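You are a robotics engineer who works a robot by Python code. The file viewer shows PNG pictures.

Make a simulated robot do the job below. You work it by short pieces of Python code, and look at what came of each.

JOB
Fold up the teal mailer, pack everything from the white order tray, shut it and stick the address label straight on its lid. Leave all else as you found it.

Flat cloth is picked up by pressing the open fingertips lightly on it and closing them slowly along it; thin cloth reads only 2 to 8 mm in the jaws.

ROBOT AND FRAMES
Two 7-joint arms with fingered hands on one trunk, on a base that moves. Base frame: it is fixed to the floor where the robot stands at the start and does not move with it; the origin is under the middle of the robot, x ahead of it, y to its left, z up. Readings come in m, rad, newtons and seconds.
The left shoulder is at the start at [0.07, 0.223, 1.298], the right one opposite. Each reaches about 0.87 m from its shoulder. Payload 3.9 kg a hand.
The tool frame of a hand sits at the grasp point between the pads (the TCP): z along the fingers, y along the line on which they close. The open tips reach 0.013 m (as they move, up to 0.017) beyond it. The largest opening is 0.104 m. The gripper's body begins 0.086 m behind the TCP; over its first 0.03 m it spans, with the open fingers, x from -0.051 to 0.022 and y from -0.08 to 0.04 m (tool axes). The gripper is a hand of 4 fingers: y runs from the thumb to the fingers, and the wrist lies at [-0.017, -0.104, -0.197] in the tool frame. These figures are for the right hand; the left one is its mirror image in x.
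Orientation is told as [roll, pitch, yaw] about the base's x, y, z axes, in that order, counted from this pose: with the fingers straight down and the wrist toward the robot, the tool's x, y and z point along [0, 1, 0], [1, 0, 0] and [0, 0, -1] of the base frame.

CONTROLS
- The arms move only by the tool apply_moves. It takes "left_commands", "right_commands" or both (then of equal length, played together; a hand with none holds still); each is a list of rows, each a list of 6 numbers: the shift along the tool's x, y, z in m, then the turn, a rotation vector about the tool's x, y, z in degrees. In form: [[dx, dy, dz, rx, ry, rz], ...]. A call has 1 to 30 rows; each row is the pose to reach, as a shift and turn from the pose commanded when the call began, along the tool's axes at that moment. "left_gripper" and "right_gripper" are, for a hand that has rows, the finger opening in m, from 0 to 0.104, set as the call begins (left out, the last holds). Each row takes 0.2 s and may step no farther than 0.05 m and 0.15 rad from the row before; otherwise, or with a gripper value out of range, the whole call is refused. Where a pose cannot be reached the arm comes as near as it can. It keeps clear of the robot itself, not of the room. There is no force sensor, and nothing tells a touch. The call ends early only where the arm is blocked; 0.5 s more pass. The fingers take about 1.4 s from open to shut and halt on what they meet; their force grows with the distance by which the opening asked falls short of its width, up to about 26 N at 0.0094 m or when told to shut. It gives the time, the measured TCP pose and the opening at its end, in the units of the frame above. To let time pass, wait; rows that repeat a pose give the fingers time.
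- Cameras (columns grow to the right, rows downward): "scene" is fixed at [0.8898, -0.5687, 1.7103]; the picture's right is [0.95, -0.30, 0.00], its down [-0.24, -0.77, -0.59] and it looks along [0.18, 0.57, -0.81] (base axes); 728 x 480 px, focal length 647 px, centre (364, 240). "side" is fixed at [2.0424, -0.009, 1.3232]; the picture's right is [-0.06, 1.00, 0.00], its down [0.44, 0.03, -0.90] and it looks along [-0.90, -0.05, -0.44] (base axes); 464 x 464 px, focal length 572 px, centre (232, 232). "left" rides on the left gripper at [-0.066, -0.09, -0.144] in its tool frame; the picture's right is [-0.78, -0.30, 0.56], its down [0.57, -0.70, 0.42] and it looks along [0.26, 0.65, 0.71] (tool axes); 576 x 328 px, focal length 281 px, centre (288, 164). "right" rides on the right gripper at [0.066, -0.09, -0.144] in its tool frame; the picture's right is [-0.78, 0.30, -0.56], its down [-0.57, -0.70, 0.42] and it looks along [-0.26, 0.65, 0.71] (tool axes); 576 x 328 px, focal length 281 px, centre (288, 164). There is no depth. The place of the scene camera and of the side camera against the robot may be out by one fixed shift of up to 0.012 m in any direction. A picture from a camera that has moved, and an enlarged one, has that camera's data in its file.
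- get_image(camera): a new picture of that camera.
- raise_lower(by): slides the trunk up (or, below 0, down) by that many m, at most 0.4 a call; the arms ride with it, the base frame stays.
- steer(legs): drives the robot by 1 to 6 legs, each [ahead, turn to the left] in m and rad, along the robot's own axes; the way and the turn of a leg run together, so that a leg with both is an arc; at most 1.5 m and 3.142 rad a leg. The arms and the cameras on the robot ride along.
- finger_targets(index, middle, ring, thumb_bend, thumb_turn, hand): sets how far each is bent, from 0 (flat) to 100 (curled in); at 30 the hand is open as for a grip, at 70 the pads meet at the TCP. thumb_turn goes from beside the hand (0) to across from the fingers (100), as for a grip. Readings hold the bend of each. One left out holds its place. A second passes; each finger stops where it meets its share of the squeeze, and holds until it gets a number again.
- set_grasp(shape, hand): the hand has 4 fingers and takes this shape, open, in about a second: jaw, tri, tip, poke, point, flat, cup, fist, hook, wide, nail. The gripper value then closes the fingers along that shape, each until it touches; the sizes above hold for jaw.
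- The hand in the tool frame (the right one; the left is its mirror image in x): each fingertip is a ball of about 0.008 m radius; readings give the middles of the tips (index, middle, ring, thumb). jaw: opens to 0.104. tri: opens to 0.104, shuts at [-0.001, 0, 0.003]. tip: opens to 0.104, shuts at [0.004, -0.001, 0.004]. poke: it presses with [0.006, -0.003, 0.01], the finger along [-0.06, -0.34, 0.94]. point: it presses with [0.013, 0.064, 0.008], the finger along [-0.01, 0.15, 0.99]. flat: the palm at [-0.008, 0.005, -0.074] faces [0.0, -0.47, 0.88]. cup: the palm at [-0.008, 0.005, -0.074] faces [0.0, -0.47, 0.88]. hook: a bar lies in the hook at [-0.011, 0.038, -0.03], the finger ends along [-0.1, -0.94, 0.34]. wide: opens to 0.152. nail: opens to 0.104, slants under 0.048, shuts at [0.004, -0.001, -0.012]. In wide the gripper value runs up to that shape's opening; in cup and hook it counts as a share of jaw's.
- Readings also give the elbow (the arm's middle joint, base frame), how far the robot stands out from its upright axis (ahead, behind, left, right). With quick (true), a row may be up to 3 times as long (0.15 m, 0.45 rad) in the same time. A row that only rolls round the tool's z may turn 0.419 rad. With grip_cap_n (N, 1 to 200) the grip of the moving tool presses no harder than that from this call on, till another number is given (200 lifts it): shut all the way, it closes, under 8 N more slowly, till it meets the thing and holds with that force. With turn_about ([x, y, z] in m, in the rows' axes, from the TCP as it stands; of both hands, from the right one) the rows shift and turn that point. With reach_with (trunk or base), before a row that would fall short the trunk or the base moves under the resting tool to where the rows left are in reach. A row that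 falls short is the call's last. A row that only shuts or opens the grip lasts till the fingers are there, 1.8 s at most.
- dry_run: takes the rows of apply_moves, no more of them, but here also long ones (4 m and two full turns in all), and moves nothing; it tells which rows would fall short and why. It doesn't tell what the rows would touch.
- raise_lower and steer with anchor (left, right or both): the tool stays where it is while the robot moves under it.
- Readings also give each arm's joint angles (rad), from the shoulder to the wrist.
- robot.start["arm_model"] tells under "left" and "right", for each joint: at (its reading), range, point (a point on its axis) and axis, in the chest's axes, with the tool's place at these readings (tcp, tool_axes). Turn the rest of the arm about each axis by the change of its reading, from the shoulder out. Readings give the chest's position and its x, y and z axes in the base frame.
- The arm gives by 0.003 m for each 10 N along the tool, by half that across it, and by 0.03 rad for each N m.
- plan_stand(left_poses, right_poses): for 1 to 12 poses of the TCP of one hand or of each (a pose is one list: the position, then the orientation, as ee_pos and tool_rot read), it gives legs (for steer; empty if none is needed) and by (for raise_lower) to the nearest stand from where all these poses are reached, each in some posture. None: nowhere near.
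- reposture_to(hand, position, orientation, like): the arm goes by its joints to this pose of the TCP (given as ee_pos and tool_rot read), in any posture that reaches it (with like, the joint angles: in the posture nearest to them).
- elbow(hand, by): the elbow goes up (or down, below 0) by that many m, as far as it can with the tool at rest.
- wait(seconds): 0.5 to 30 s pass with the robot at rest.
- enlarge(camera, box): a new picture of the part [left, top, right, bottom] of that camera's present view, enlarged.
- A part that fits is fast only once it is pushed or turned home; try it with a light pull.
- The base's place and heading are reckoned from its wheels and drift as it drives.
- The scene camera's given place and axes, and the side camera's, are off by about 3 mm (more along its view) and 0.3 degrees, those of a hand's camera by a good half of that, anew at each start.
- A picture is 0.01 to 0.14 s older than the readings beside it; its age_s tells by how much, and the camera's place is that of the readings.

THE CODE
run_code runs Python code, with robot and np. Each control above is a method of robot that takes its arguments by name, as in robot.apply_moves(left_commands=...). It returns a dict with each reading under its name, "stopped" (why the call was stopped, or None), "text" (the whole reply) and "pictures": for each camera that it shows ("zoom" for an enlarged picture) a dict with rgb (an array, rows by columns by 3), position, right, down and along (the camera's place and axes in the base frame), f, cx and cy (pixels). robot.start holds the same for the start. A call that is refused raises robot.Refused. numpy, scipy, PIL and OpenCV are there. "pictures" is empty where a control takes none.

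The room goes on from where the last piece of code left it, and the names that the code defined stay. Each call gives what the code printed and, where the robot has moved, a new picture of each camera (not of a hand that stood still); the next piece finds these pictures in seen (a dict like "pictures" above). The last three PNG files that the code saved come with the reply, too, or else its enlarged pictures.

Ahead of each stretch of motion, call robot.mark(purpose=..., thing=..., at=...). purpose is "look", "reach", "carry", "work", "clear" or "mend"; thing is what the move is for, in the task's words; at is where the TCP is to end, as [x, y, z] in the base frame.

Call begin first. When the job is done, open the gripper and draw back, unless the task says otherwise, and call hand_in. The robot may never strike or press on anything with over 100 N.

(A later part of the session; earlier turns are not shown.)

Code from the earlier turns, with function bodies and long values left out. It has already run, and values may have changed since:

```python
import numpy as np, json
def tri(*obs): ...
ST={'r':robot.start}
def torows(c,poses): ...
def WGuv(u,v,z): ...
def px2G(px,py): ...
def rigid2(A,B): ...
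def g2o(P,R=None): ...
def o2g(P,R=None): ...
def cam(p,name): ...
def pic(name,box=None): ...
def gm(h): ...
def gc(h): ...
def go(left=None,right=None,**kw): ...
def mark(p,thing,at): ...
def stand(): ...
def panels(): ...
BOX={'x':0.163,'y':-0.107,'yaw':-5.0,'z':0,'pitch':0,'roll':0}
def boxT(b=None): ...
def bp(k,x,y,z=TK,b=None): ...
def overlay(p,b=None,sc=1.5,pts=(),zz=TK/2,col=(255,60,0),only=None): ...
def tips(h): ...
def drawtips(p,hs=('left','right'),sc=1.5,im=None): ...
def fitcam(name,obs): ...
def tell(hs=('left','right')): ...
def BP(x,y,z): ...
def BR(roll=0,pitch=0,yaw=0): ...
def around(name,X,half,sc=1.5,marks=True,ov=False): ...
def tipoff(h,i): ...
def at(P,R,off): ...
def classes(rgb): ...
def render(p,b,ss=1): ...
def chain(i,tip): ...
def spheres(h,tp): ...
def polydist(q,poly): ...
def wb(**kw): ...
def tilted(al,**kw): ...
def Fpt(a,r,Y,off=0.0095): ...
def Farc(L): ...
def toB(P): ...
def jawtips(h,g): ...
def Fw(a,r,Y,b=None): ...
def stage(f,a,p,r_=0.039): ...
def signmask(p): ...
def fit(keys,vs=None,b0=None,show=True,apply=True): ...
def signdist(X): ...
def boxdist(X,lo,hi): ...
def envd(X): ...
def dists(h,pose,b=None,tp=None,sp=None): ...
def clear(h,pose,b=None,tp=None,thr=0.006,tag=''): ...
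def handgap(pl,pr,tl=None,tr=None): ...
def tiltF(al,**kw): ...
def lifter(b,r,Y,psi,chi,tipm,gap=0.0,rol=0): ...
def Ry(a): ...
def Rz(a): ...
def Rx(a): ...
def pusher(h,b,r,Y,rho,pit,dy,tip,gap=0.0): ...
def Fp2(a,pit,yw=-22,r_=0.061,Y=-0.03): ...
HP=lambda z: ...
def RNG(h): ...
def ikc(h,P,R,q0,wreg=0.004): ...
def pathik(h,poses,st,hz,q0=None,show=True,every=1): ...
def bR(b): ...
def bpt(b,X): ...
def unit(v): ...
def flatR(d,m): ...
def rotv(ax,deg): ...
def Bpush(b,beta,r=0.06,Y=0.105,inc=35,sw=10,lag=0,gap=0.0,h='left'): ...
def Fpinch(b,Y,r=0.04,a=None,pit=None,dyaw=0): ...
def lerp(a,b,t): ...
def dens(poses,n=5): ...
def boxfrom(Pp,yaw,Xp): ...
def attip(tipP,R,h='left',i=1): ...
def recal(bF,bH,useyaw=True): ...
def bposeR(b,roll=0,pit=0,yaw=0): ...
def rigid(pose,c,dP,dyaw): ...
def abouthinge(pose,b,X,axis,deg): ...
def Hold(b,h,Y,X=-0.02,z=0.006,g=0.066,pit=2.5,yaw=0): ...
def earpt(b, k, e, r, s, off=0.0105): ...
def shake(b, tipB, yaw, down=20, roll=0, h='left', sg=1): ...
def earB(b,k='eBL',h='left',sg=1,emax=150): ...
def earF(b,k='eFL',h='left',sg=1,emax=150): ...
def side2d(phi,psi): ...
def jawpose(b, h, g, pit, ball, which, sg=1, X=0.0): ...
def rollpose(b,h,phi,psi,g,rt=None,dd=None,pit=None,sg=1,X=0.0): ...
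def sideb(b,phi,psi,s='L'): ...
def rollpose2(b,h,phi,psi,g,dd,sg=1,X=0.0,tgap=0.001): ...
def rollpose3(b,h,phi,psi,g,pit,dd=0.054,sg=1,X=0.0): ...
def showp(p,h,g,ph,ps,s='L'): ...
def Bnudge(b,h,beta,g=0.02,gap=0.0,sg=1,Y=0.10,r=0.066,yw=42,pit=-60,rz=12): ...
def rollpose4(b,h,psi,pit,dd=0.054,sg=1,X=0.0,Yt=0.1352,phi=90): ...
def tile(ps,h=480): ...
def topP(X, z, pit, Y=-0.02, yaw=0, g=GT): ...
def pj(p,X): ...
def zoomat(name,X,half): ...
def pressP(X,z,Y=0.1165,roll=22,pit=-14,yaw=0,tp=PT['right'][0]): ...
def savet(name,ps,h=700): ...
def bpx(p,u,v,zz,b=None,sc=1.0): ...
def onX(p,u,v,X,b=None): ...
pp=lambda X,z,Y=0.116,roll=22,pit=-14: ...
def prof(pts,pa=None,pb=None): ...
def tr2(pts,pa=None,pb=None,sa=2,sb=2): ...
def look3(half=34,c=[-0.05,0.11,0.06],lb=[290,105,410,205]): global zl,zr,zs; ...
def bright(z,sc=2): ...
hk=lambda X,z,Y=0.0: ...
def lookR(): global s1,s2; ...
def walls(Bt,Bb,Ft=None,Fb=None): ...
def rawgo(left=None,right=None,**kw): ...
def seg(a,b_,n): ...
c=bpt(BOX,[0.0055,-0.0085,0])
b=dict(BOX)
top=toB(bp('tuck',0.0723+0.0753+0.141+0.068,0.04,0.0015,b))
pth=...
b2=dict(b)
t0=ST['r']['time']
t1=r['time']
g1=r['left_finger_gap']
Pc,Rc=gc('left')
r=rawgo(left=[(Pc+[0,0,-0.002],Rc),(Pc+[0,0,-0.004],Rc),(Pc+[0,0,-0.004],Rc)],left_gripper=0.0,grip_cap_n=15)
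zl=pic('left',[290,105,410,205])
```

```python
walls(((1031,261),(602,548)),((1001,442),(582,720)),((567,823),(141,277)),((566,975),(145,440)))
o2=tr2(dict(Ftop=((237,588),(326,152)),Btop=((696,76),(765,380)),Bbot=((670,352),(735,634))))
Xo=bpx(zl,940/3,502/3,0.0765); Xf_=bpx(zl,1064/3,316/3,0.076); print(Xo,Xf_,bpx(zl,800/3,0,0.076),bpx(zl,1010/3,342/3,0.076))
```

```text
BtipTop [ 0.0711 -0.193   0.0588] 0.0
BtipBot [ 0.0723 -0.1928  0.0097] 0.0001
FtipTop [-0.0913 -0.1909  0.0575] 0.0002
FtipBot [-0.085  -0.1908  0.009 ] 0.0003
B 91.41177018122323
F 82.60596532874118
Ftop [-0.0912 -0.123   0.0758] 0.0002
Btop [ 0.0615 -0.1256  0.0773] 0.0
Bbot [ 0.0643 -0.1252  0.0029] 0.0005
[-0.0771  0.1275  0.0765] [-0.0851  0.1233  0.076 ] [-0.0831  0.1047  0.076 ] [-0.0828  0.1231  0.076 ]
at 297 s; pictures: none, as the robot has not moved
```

```python
Pc,Rc=gc('left')
pth=[hk(0.075,0.272,0.04),hk(0.075,0.300,0.04),pp(-0.02,0.27,0.04,4,-4),pp(-0.103,0.115,0.095,13,-1),pp(-0.101,0.065,0.104,14,0)]
mark('mend','front wall of the mailer',pp(-0.072,0.064,0.104,14,0)[0])
r=go(right=pth,step=0.032)
r=go(left=[(Pc+[0,-0.002,-0.003],Rc)],right=[pp(-0.072,0.064,0.104,14,0)],step=0.006)
tell(); print([np.round(toB(t),4) for t in tips('left')],np.round(toB(tips('right')[0]),4))
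lookR(); zl=pic('left',[290,105,410,205]); savet('c.png',[zl],984)
```

```text
left P [-0.2338 -0.0199  0.8233] rpy [ 0.4 18.5  8.7] err mm [3.3 2.6 3.6] gap 0.0132 bend [68.0, 65.0, 64.0, 67.0, 100.0] q [ 0.55  0.22 -0.71  1.75  0.27 -1.8   1.04] elb [-0.51  0.21  0.92]
right P [-0.1893 -0.1364  0.8642] rpy [13.9  0.1 94.8] err mm [ 0.9 -3.1  2.8] gap 0.0963 bend [36.0, 100.0, 100.0, 100.0, 87.0] q [ 0.87  0.56 -0.56  1.33  1.57 -1.65 -0.88] elb [-0.44 -0.36  1.02]
t 301.7 chest z 1.1542
[array([-0.0259,  0.1135,  0.0163]), array([-0.0061,  0.1126,  0.0145]), array([0.0124, 0.1114, 0.0172]), array([-0.0198,  0.1342,  0.0231])] [-0.0857  0.1038  0.0639]
at 302 s; pictures: scene, right, left, side, a.png, b.png, c.png
```

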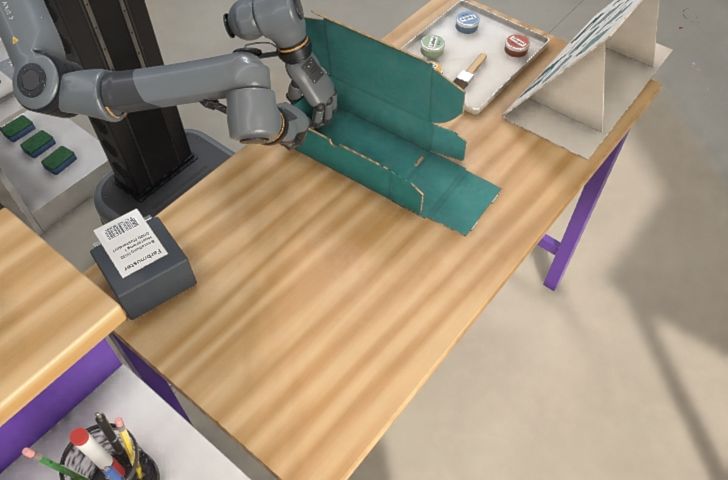

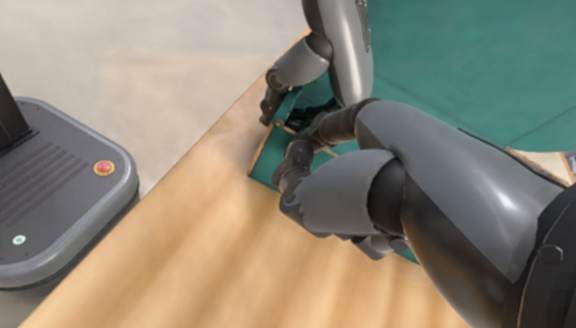

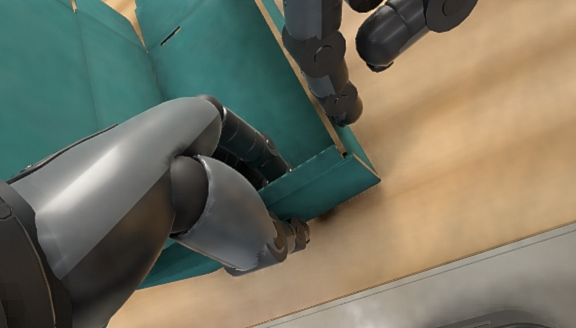

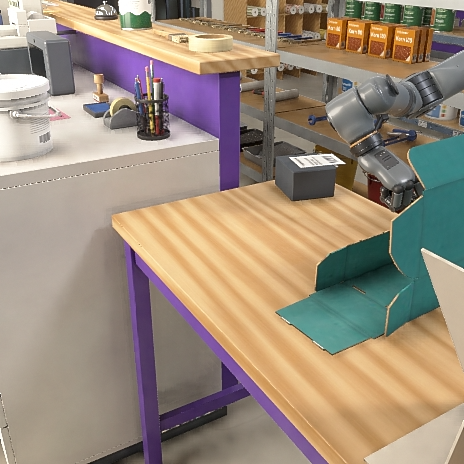

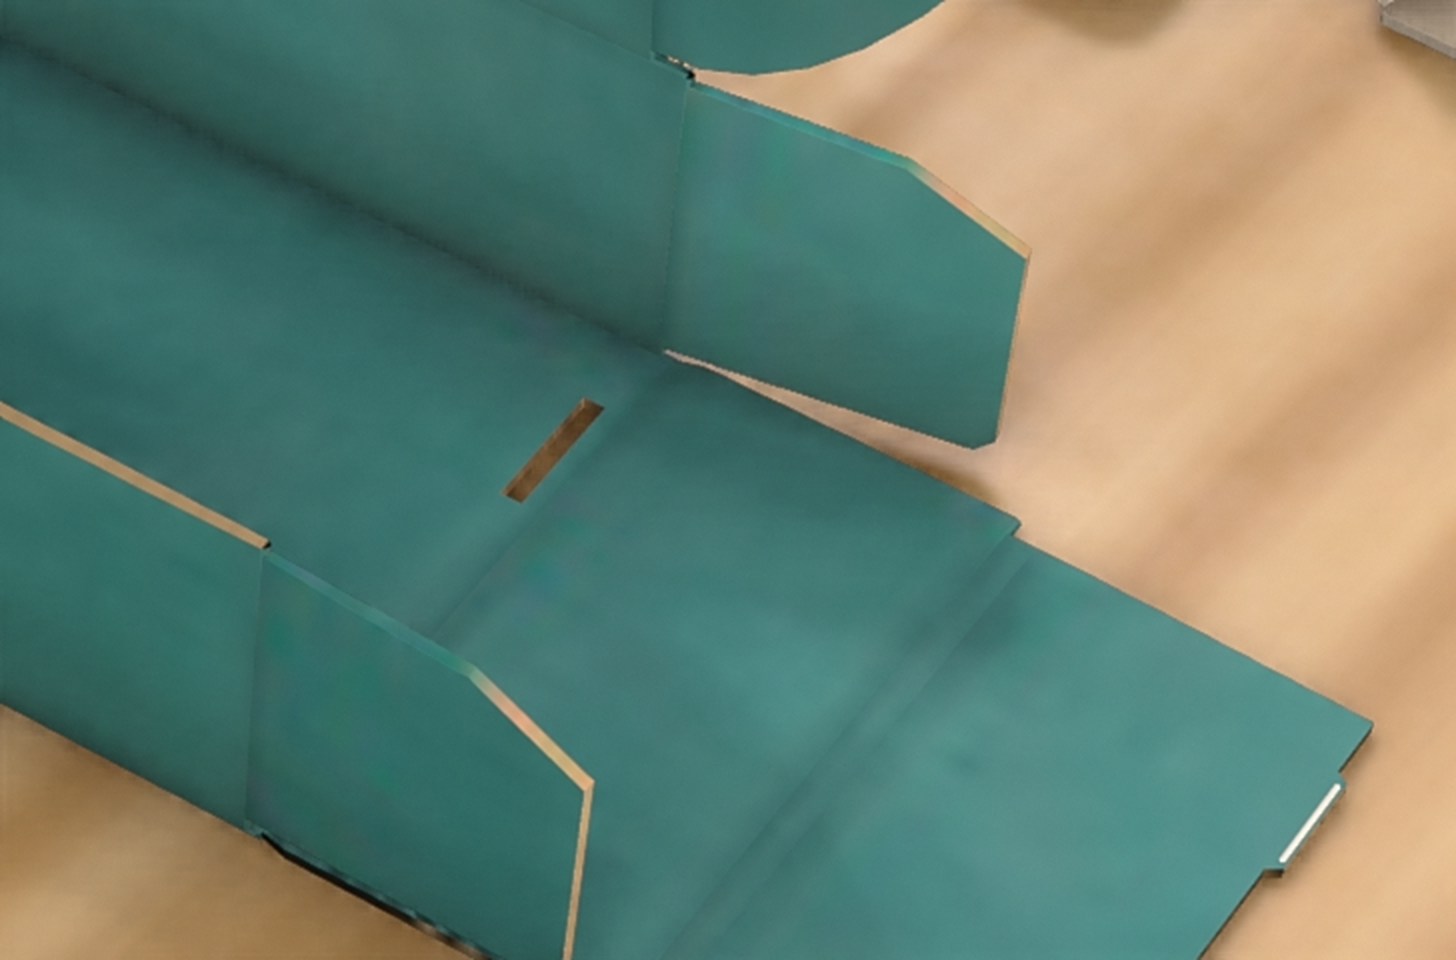

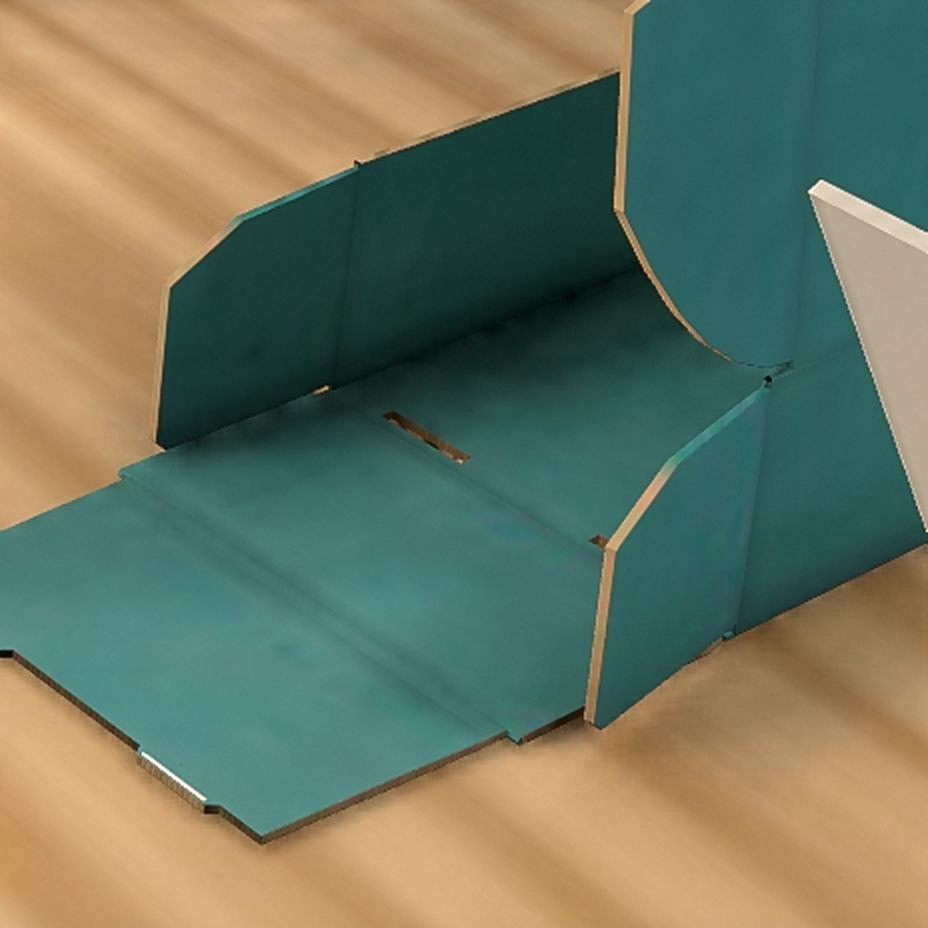

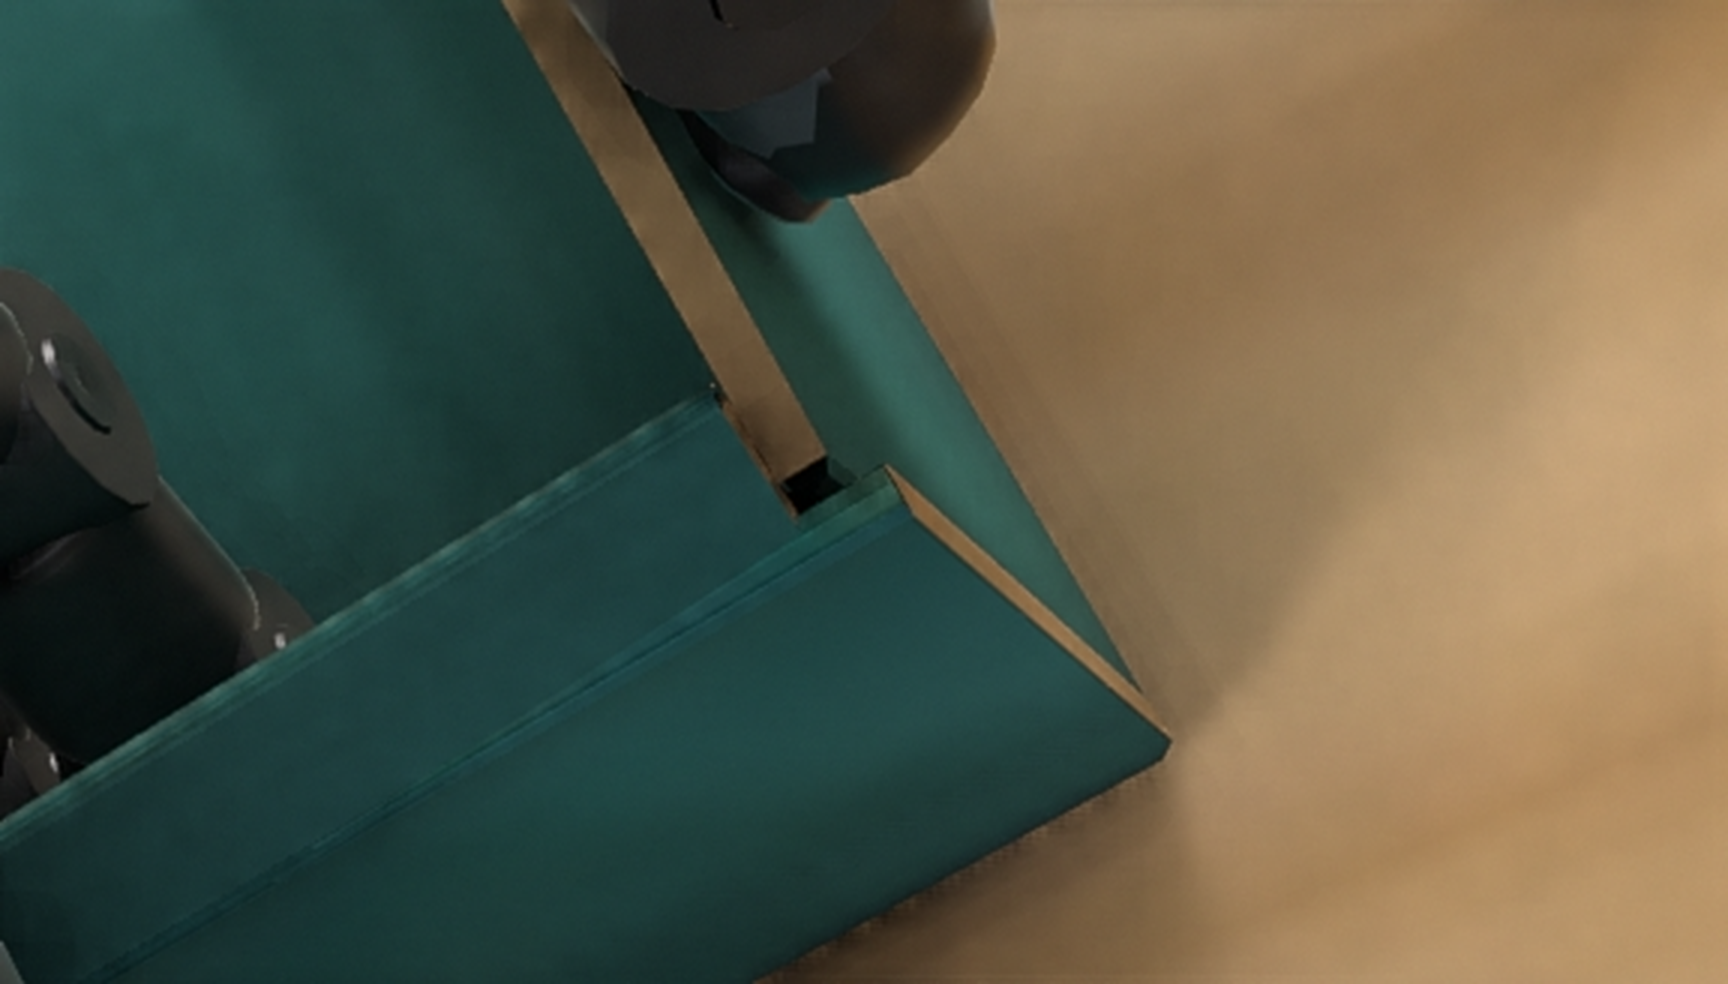

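```python
zr=zoomat('right',bpt(BOX,[-0.07,0.12,0.06]),34)
Sin=bpx(zl,722/3,405/3,0.0812); Oo=bpx(zl,912/3,512/3,0.0765); print(Sin,Oo)
Xs=Sin[0]+0.014; Ys=Sin[1]+0.002
P1=pp(Xs,0.088,Ys,6,-12)
print(handgap(gm('left'),pp(Xs,0.080,Ys,6,-12)))
pth=[pp(-0.094,0.067,0.104,13,-1),pp(-0.092,0.100,0.112,9,-8),pp(Xs-0.002,0.100,Ys,6,-12),P1]
mark('reach','top of the left side wall',P1[0])
r=go(right=pth,step=0.016)
mark('work','top of the left side wall',pp(Xs,0.080,Ys,6,-12)[0])
r=go(right=[pp(Xs,0.065,Ys-0.0005,6,-12)],step=0.005)
tell(); print([np.round(toB(t),4) for t in tips('left')],np.round(toB(tips('right')[0]),4))
look3(34,[-0.07,0.12,0.06])
```

```text
[-0.0733  0.1235  0.0812] [-0.0771  0.13    0.0765]
(0.028, 'th1', 'idx2')
left P [-0.2353 -0.0204  0.8232] rpy [ 0.2 18.4  8.7] err mm [1.9 2.2 3.5] gap 0.0137 bend [68.0, 64.0, 64.0, 67.0, 100.0] q [ 0.55  0.22 -0.72  1.74  0.27 -1.8   1.04] elb [-0.51  0.21  0.92]
right P [-0.2142 -0.1207  0.8608] rpy [  6.  -14.   94.4] err mm [-0.9  0.4  9.7] gap 0.0 bend [23.0, 100.0, 100.0, 100.0, 87.0] q [ 0.64  0.62 -0.43  1.56  1.66 -1.48 -0.97] elb [-0.49 -0.39  0.98]
t 305.6 chest z 1.1535
[array([-0.0262,  0.1149,  0.0163]), array([-0.0077,  0.1138,  0.0141]), array([0.013 , 0.1138, 0.0176]), array([-0.0194,  0.1352,  0.0224])] [-0.0538  0.1276  0.0818]
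at 306 s; pictures: scene, right, side, a.png, b.png, c.png
```

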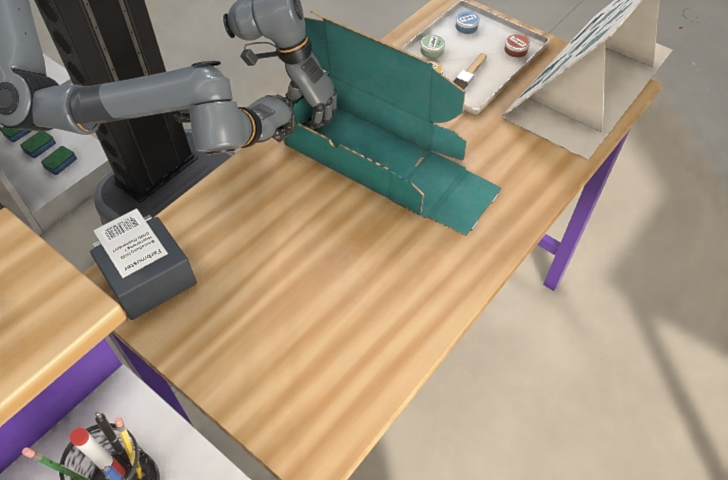

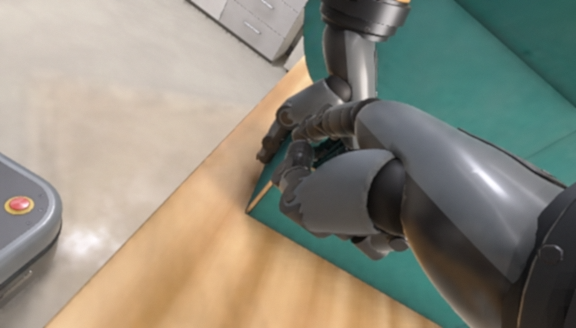

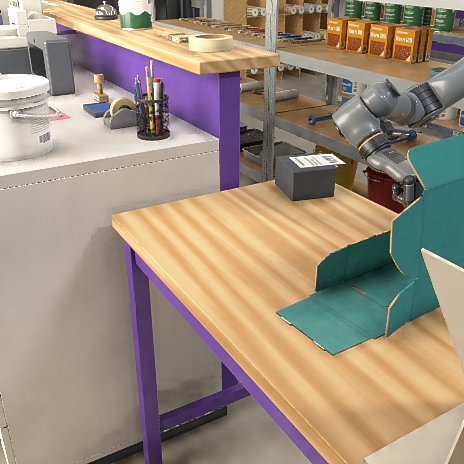

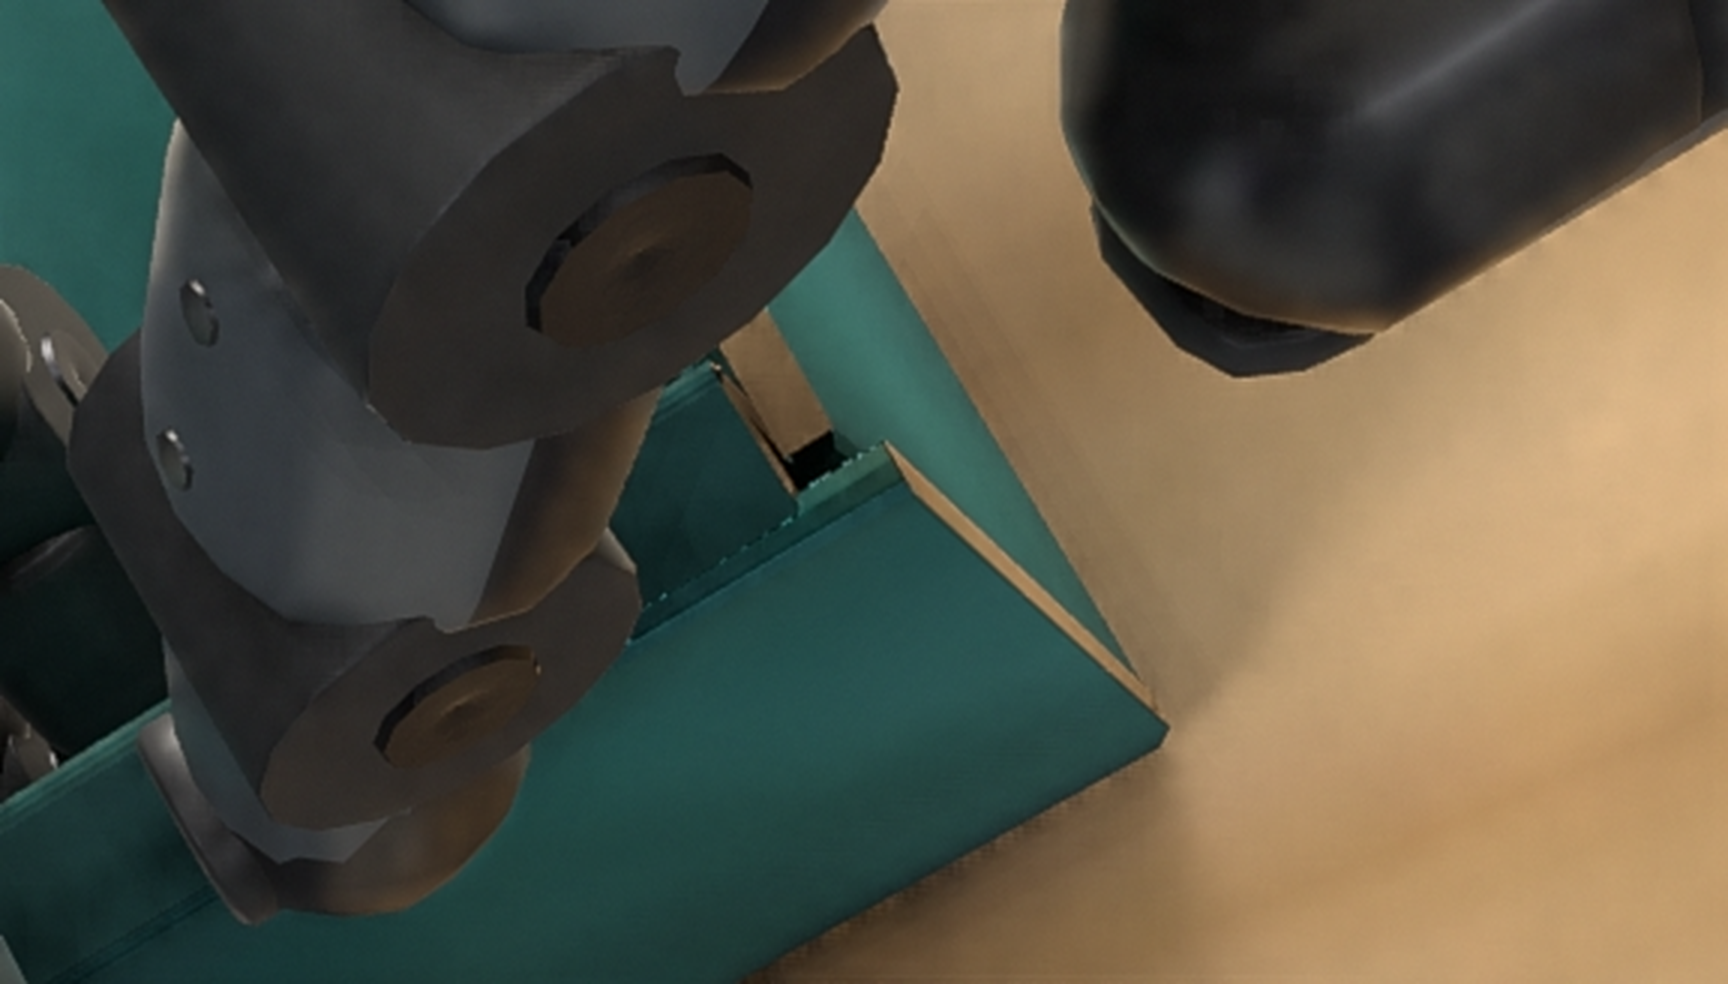

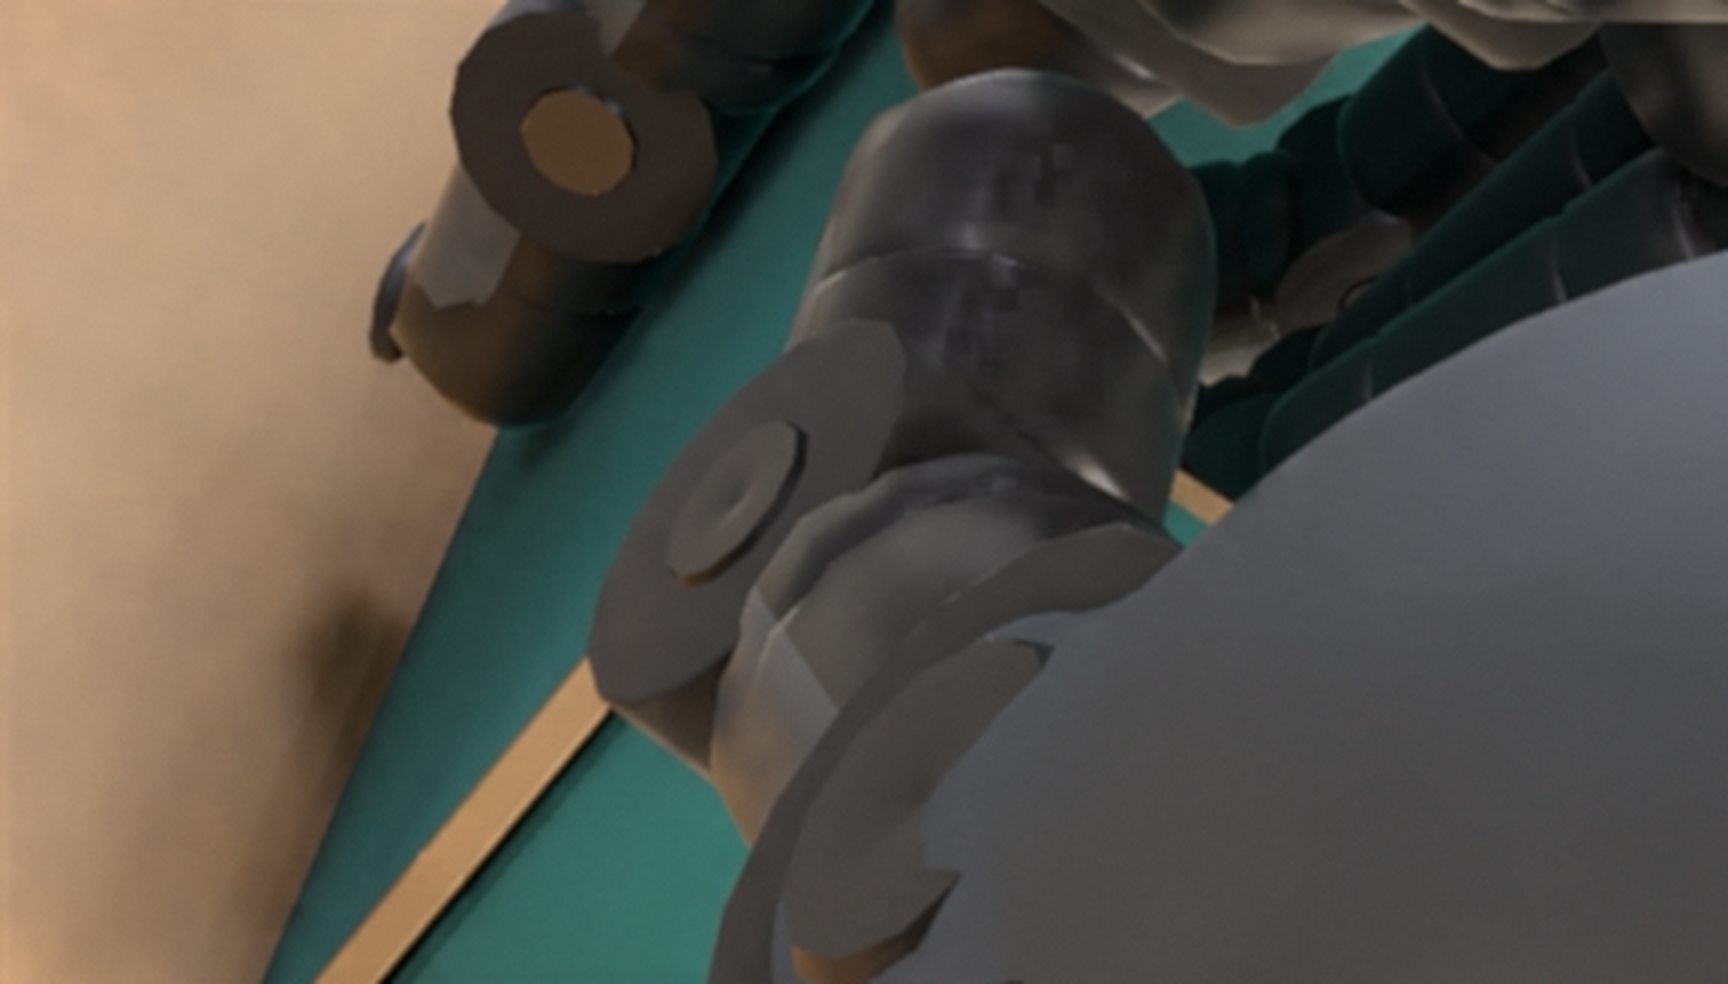

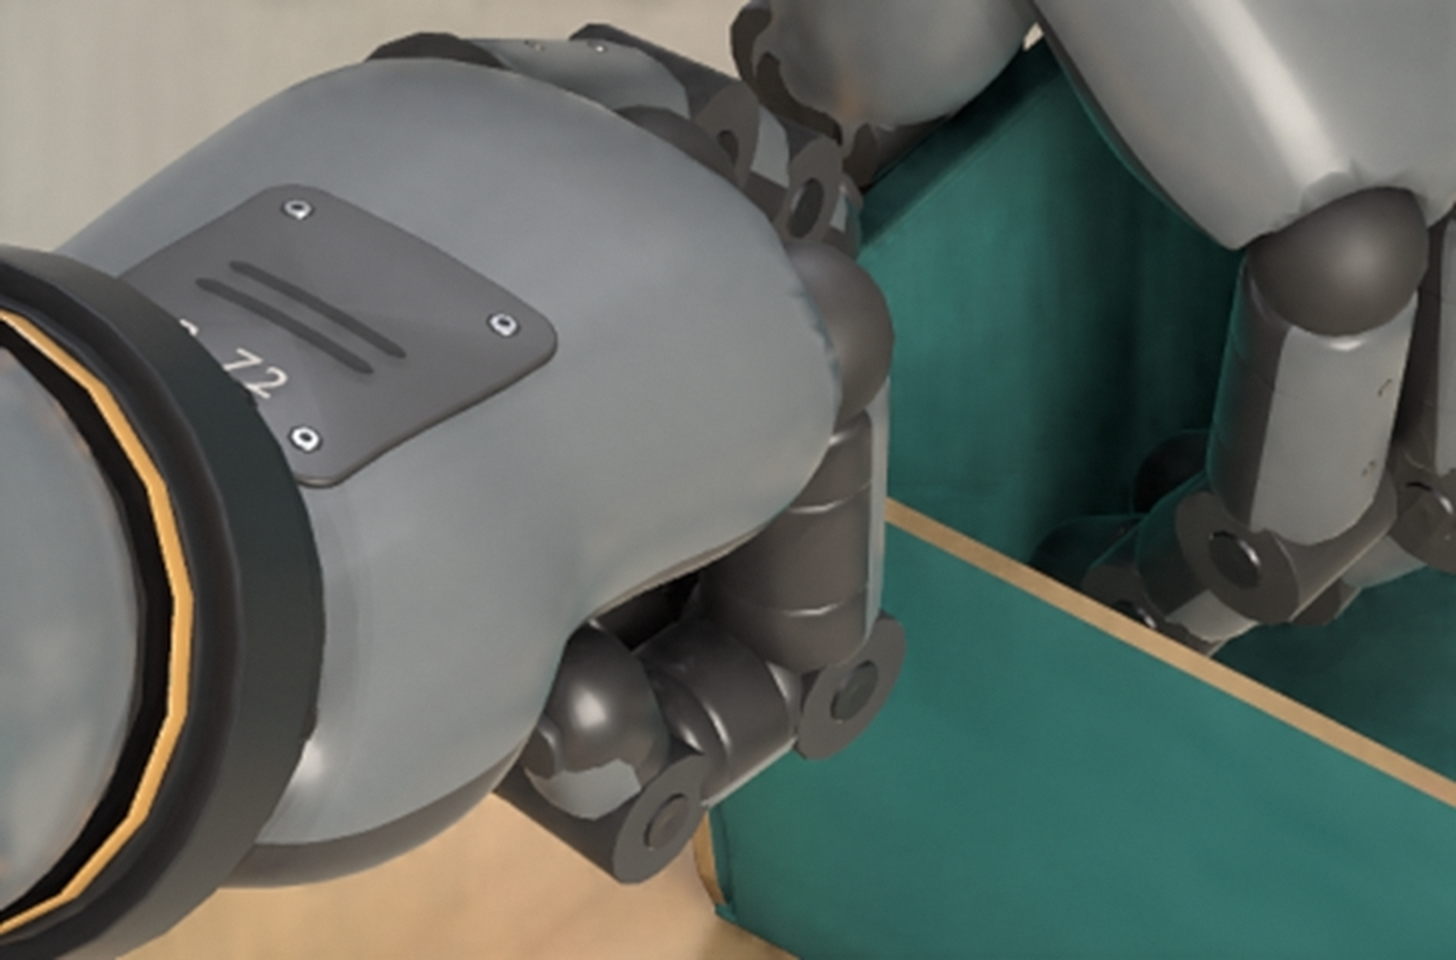

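```python
Xs=-0.053; Ys=0.1205
mark('work','top of the left side wall',pp(Xs,0.080,Ys,6,-14)[0])
r=go(right=[pp(-0.057,0.090,0.125,6,-13),pp(Xs,0.091,Ys,6,-14),pp(Xs,0.066,Ys,6,-14)],step=0.007)
tell(); print([np.round(toB(t),4) for t in tips('left')],np.round(toB(tips('right')[0]),4))
look3(34,[-0.07,0.12,0.06])
```

```text
left P [-0.2356 -0.0203  0.8225] rpy [ 0.2 18.6  8.6] err mm [1.5 2.2 2.8] gap 0.0135 bend [67.0, 64.0, 64.0, 66.0, 100.0] q [ 0.55  0.22 -0.72  1.74  0.27 -1.8   1.04] elb [-0.51  0.22  0.92]
right P [-0.2071 -0.1162  0.8597] rpy [  6.4 -15.9  93.1] err mm [ 2.6 -2.3  9.8] gap 0.0 bend [26.0, 100.0, 100.0, 100.0, 87.0] q [ 0.65  0.59 -0.42  1.52  1.66 -1.47 -0.98] elb [-0.49 -0.39  0.98]
t 307.7 chest z 1.1533
[array([-0.0263,  0.1147,  0.0146]), array([-0.0075,  0.1136,  0.0127]), array([0.013 , 0.1141, 0.0169]), array([-0.0193,  0.1358,  0.023 ])] [-0.0522  0.1174  0.0803]
at 308 s; pictures: scene, right, side, a.png, b.png, c.png
```

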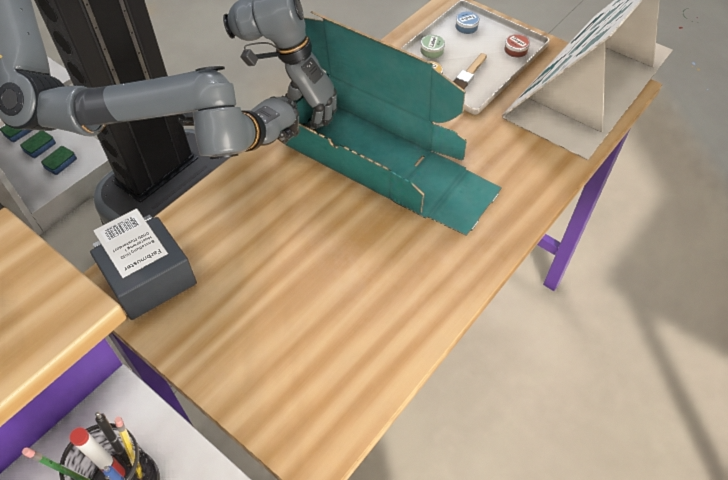

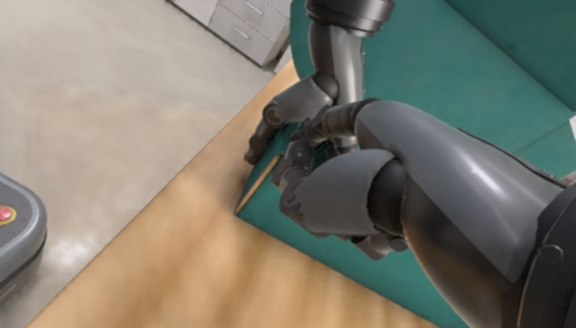

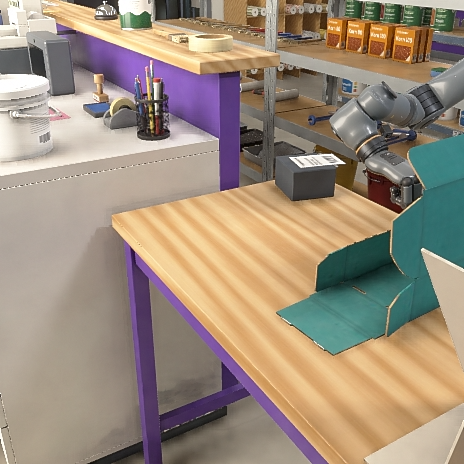

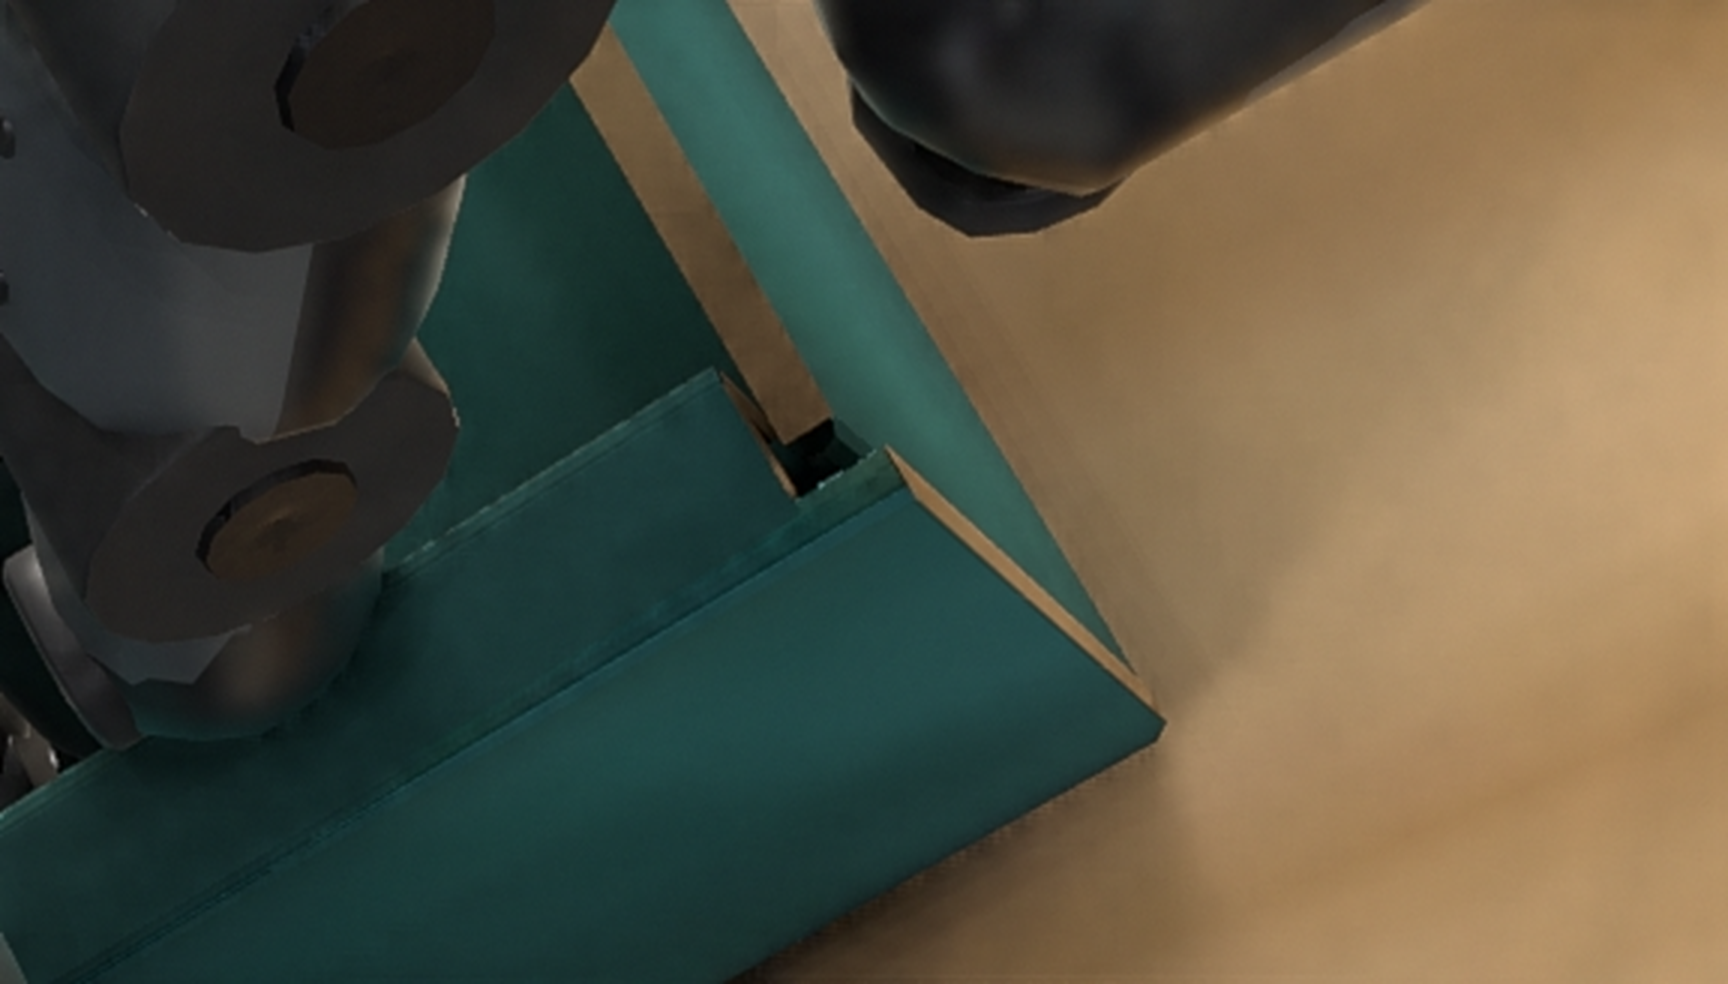

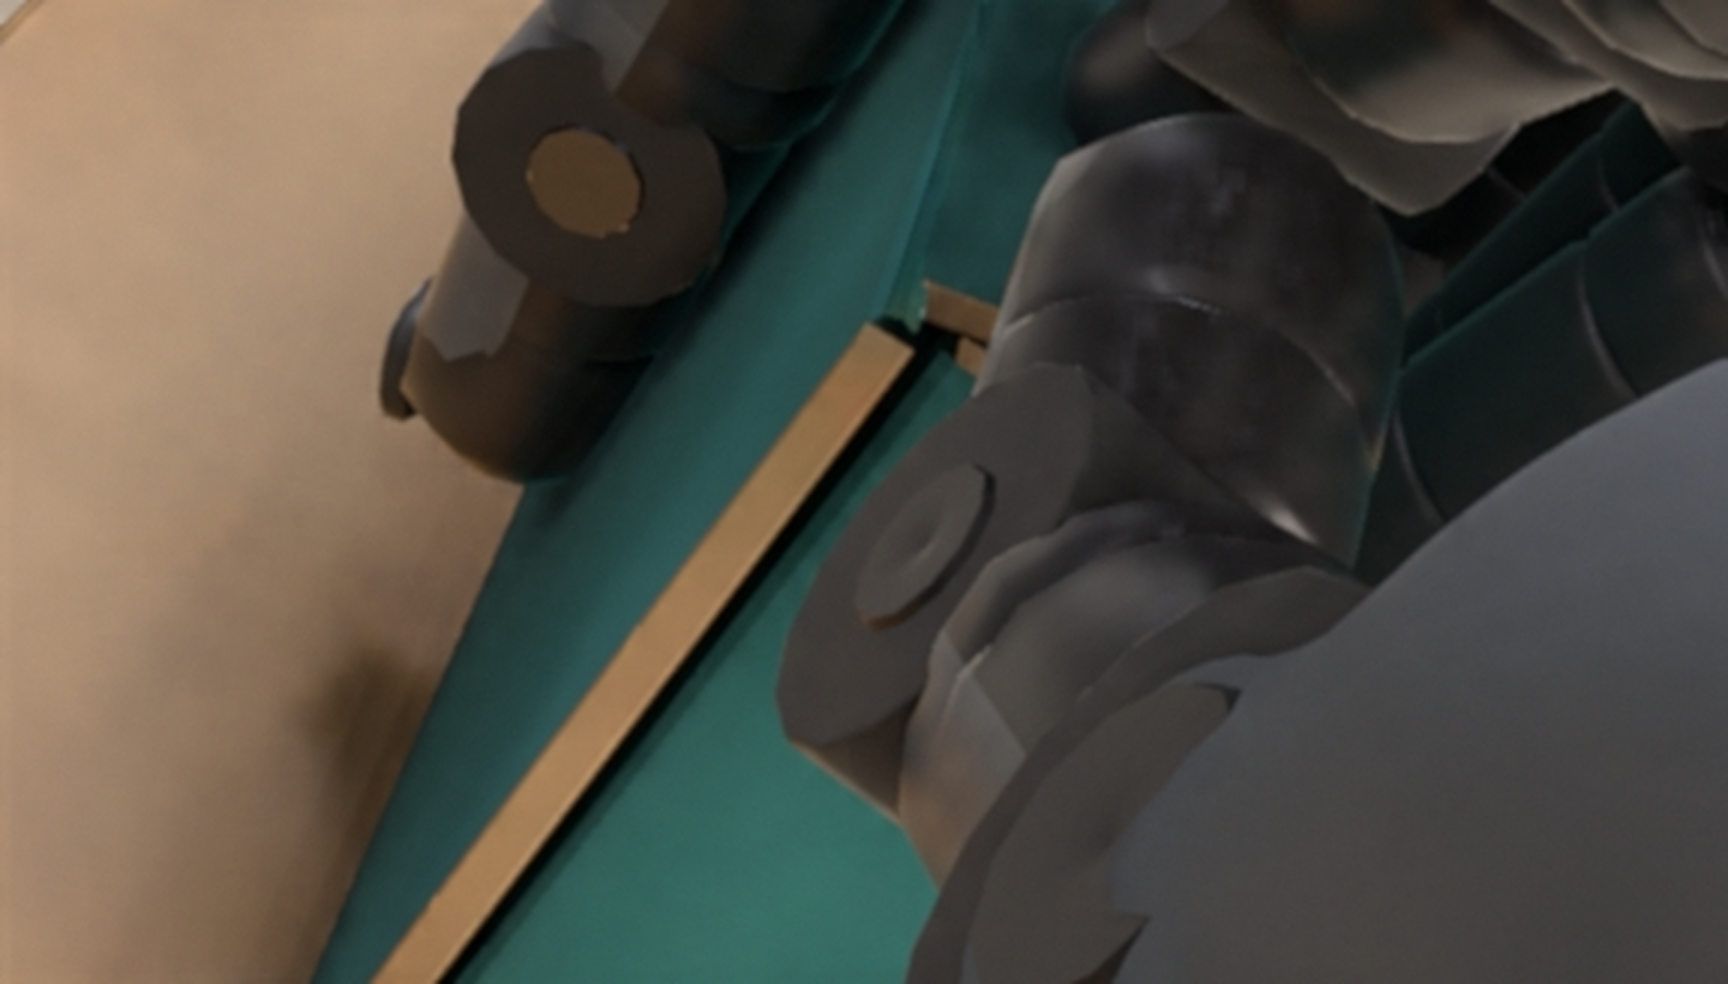

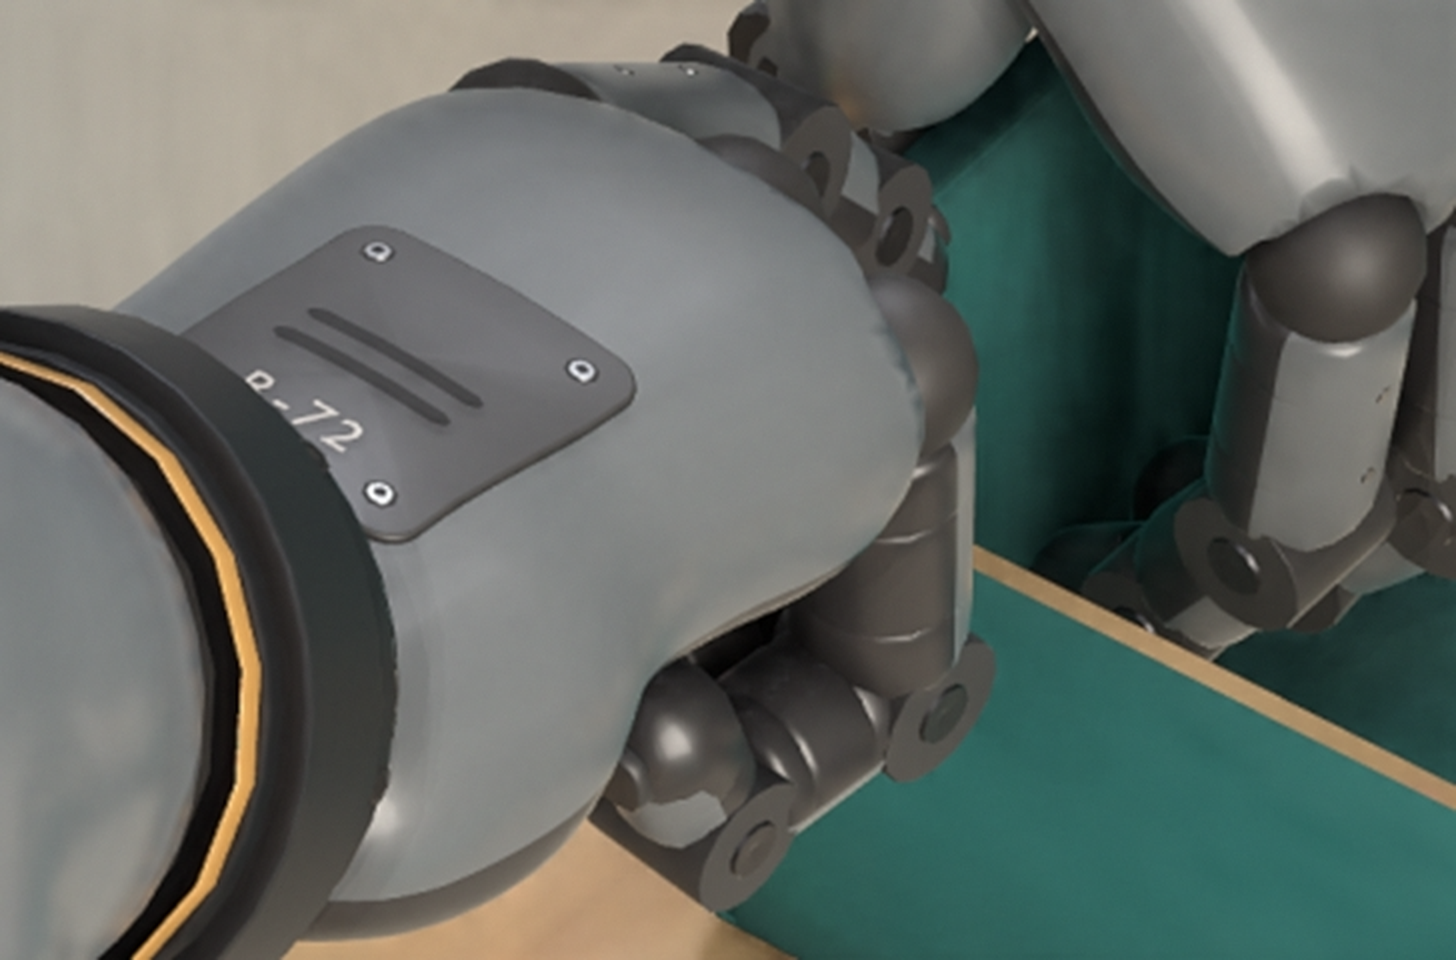

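```python
def tilt(Sl,Sr,q):
    X,e=tri((zl,Sl[0]/3,Sl[1]/3),(zr,Sr[0]/3,Sr[1]/3)); S=toB(X); Q=onX(zr,q[0]/3,q[1]/3,S[0]); d=Q-S; print(np.round(S,4),Q,'tilt',np.degrees(np.arctan2(d[2],-d[1])))
tilt((798,508),(922,279),(997,307))
Pc,Rc=gc('left')
r=go(right=[pp(Xs,0.0615,Ys+0.001,6,-14)],step=0.003)
r=rawgo(left=[(Pc,Rc)]*3,grip_cap_n=8)
tell(); print([np.round(toB(t),4) for t in tips('left')],np.round(toB(tips('right')[0]),4))
look3(34,[-0.07,0.12,0.06])
```

```text
[-0.0737  0.1257  0.076 ] [-0.0737  0.1218  0.0769] tilt 12.713487609718953
left P [-0.2358 -0.0202  0.8224] rpy [ 0.1 18.6  8.6] err mm [1.4 2.3 2.7] gap 0.0129 bend [66.0, 64.0, 63.0, 66.0, 100.0] q [ 0.55  0.22 -0.72  1.74  0.27 -1.8   1.04] elb [-0.52  0.21  0.92]
right P [-0.2072 -0.114   0.8584] rpy [  6.4 -16.6  92.8] err mm [ 3.5  0.  13. ] gap 0.0 bend [26.0, 100.0, 100.0, 100.0, 87.0] q [ 0.64  0.59 -0.42  1.52  1.67 -1.46 -0.98] elb [-0.49 -0.39  0.98]
t 309.7 chest z 1.1538
[array([-0.0254,  0.1146,  0.014 ]), array([-0.0073,  0.1137,  0.0126]), array([0.014 , 0.1136, 0.0161]), array([-0.0209,  0.1367,  0.0221])] [-0.0502  0.1173  0.0805]
at 310 s; pictures: scene, side, a.png, b.png, c.png
```

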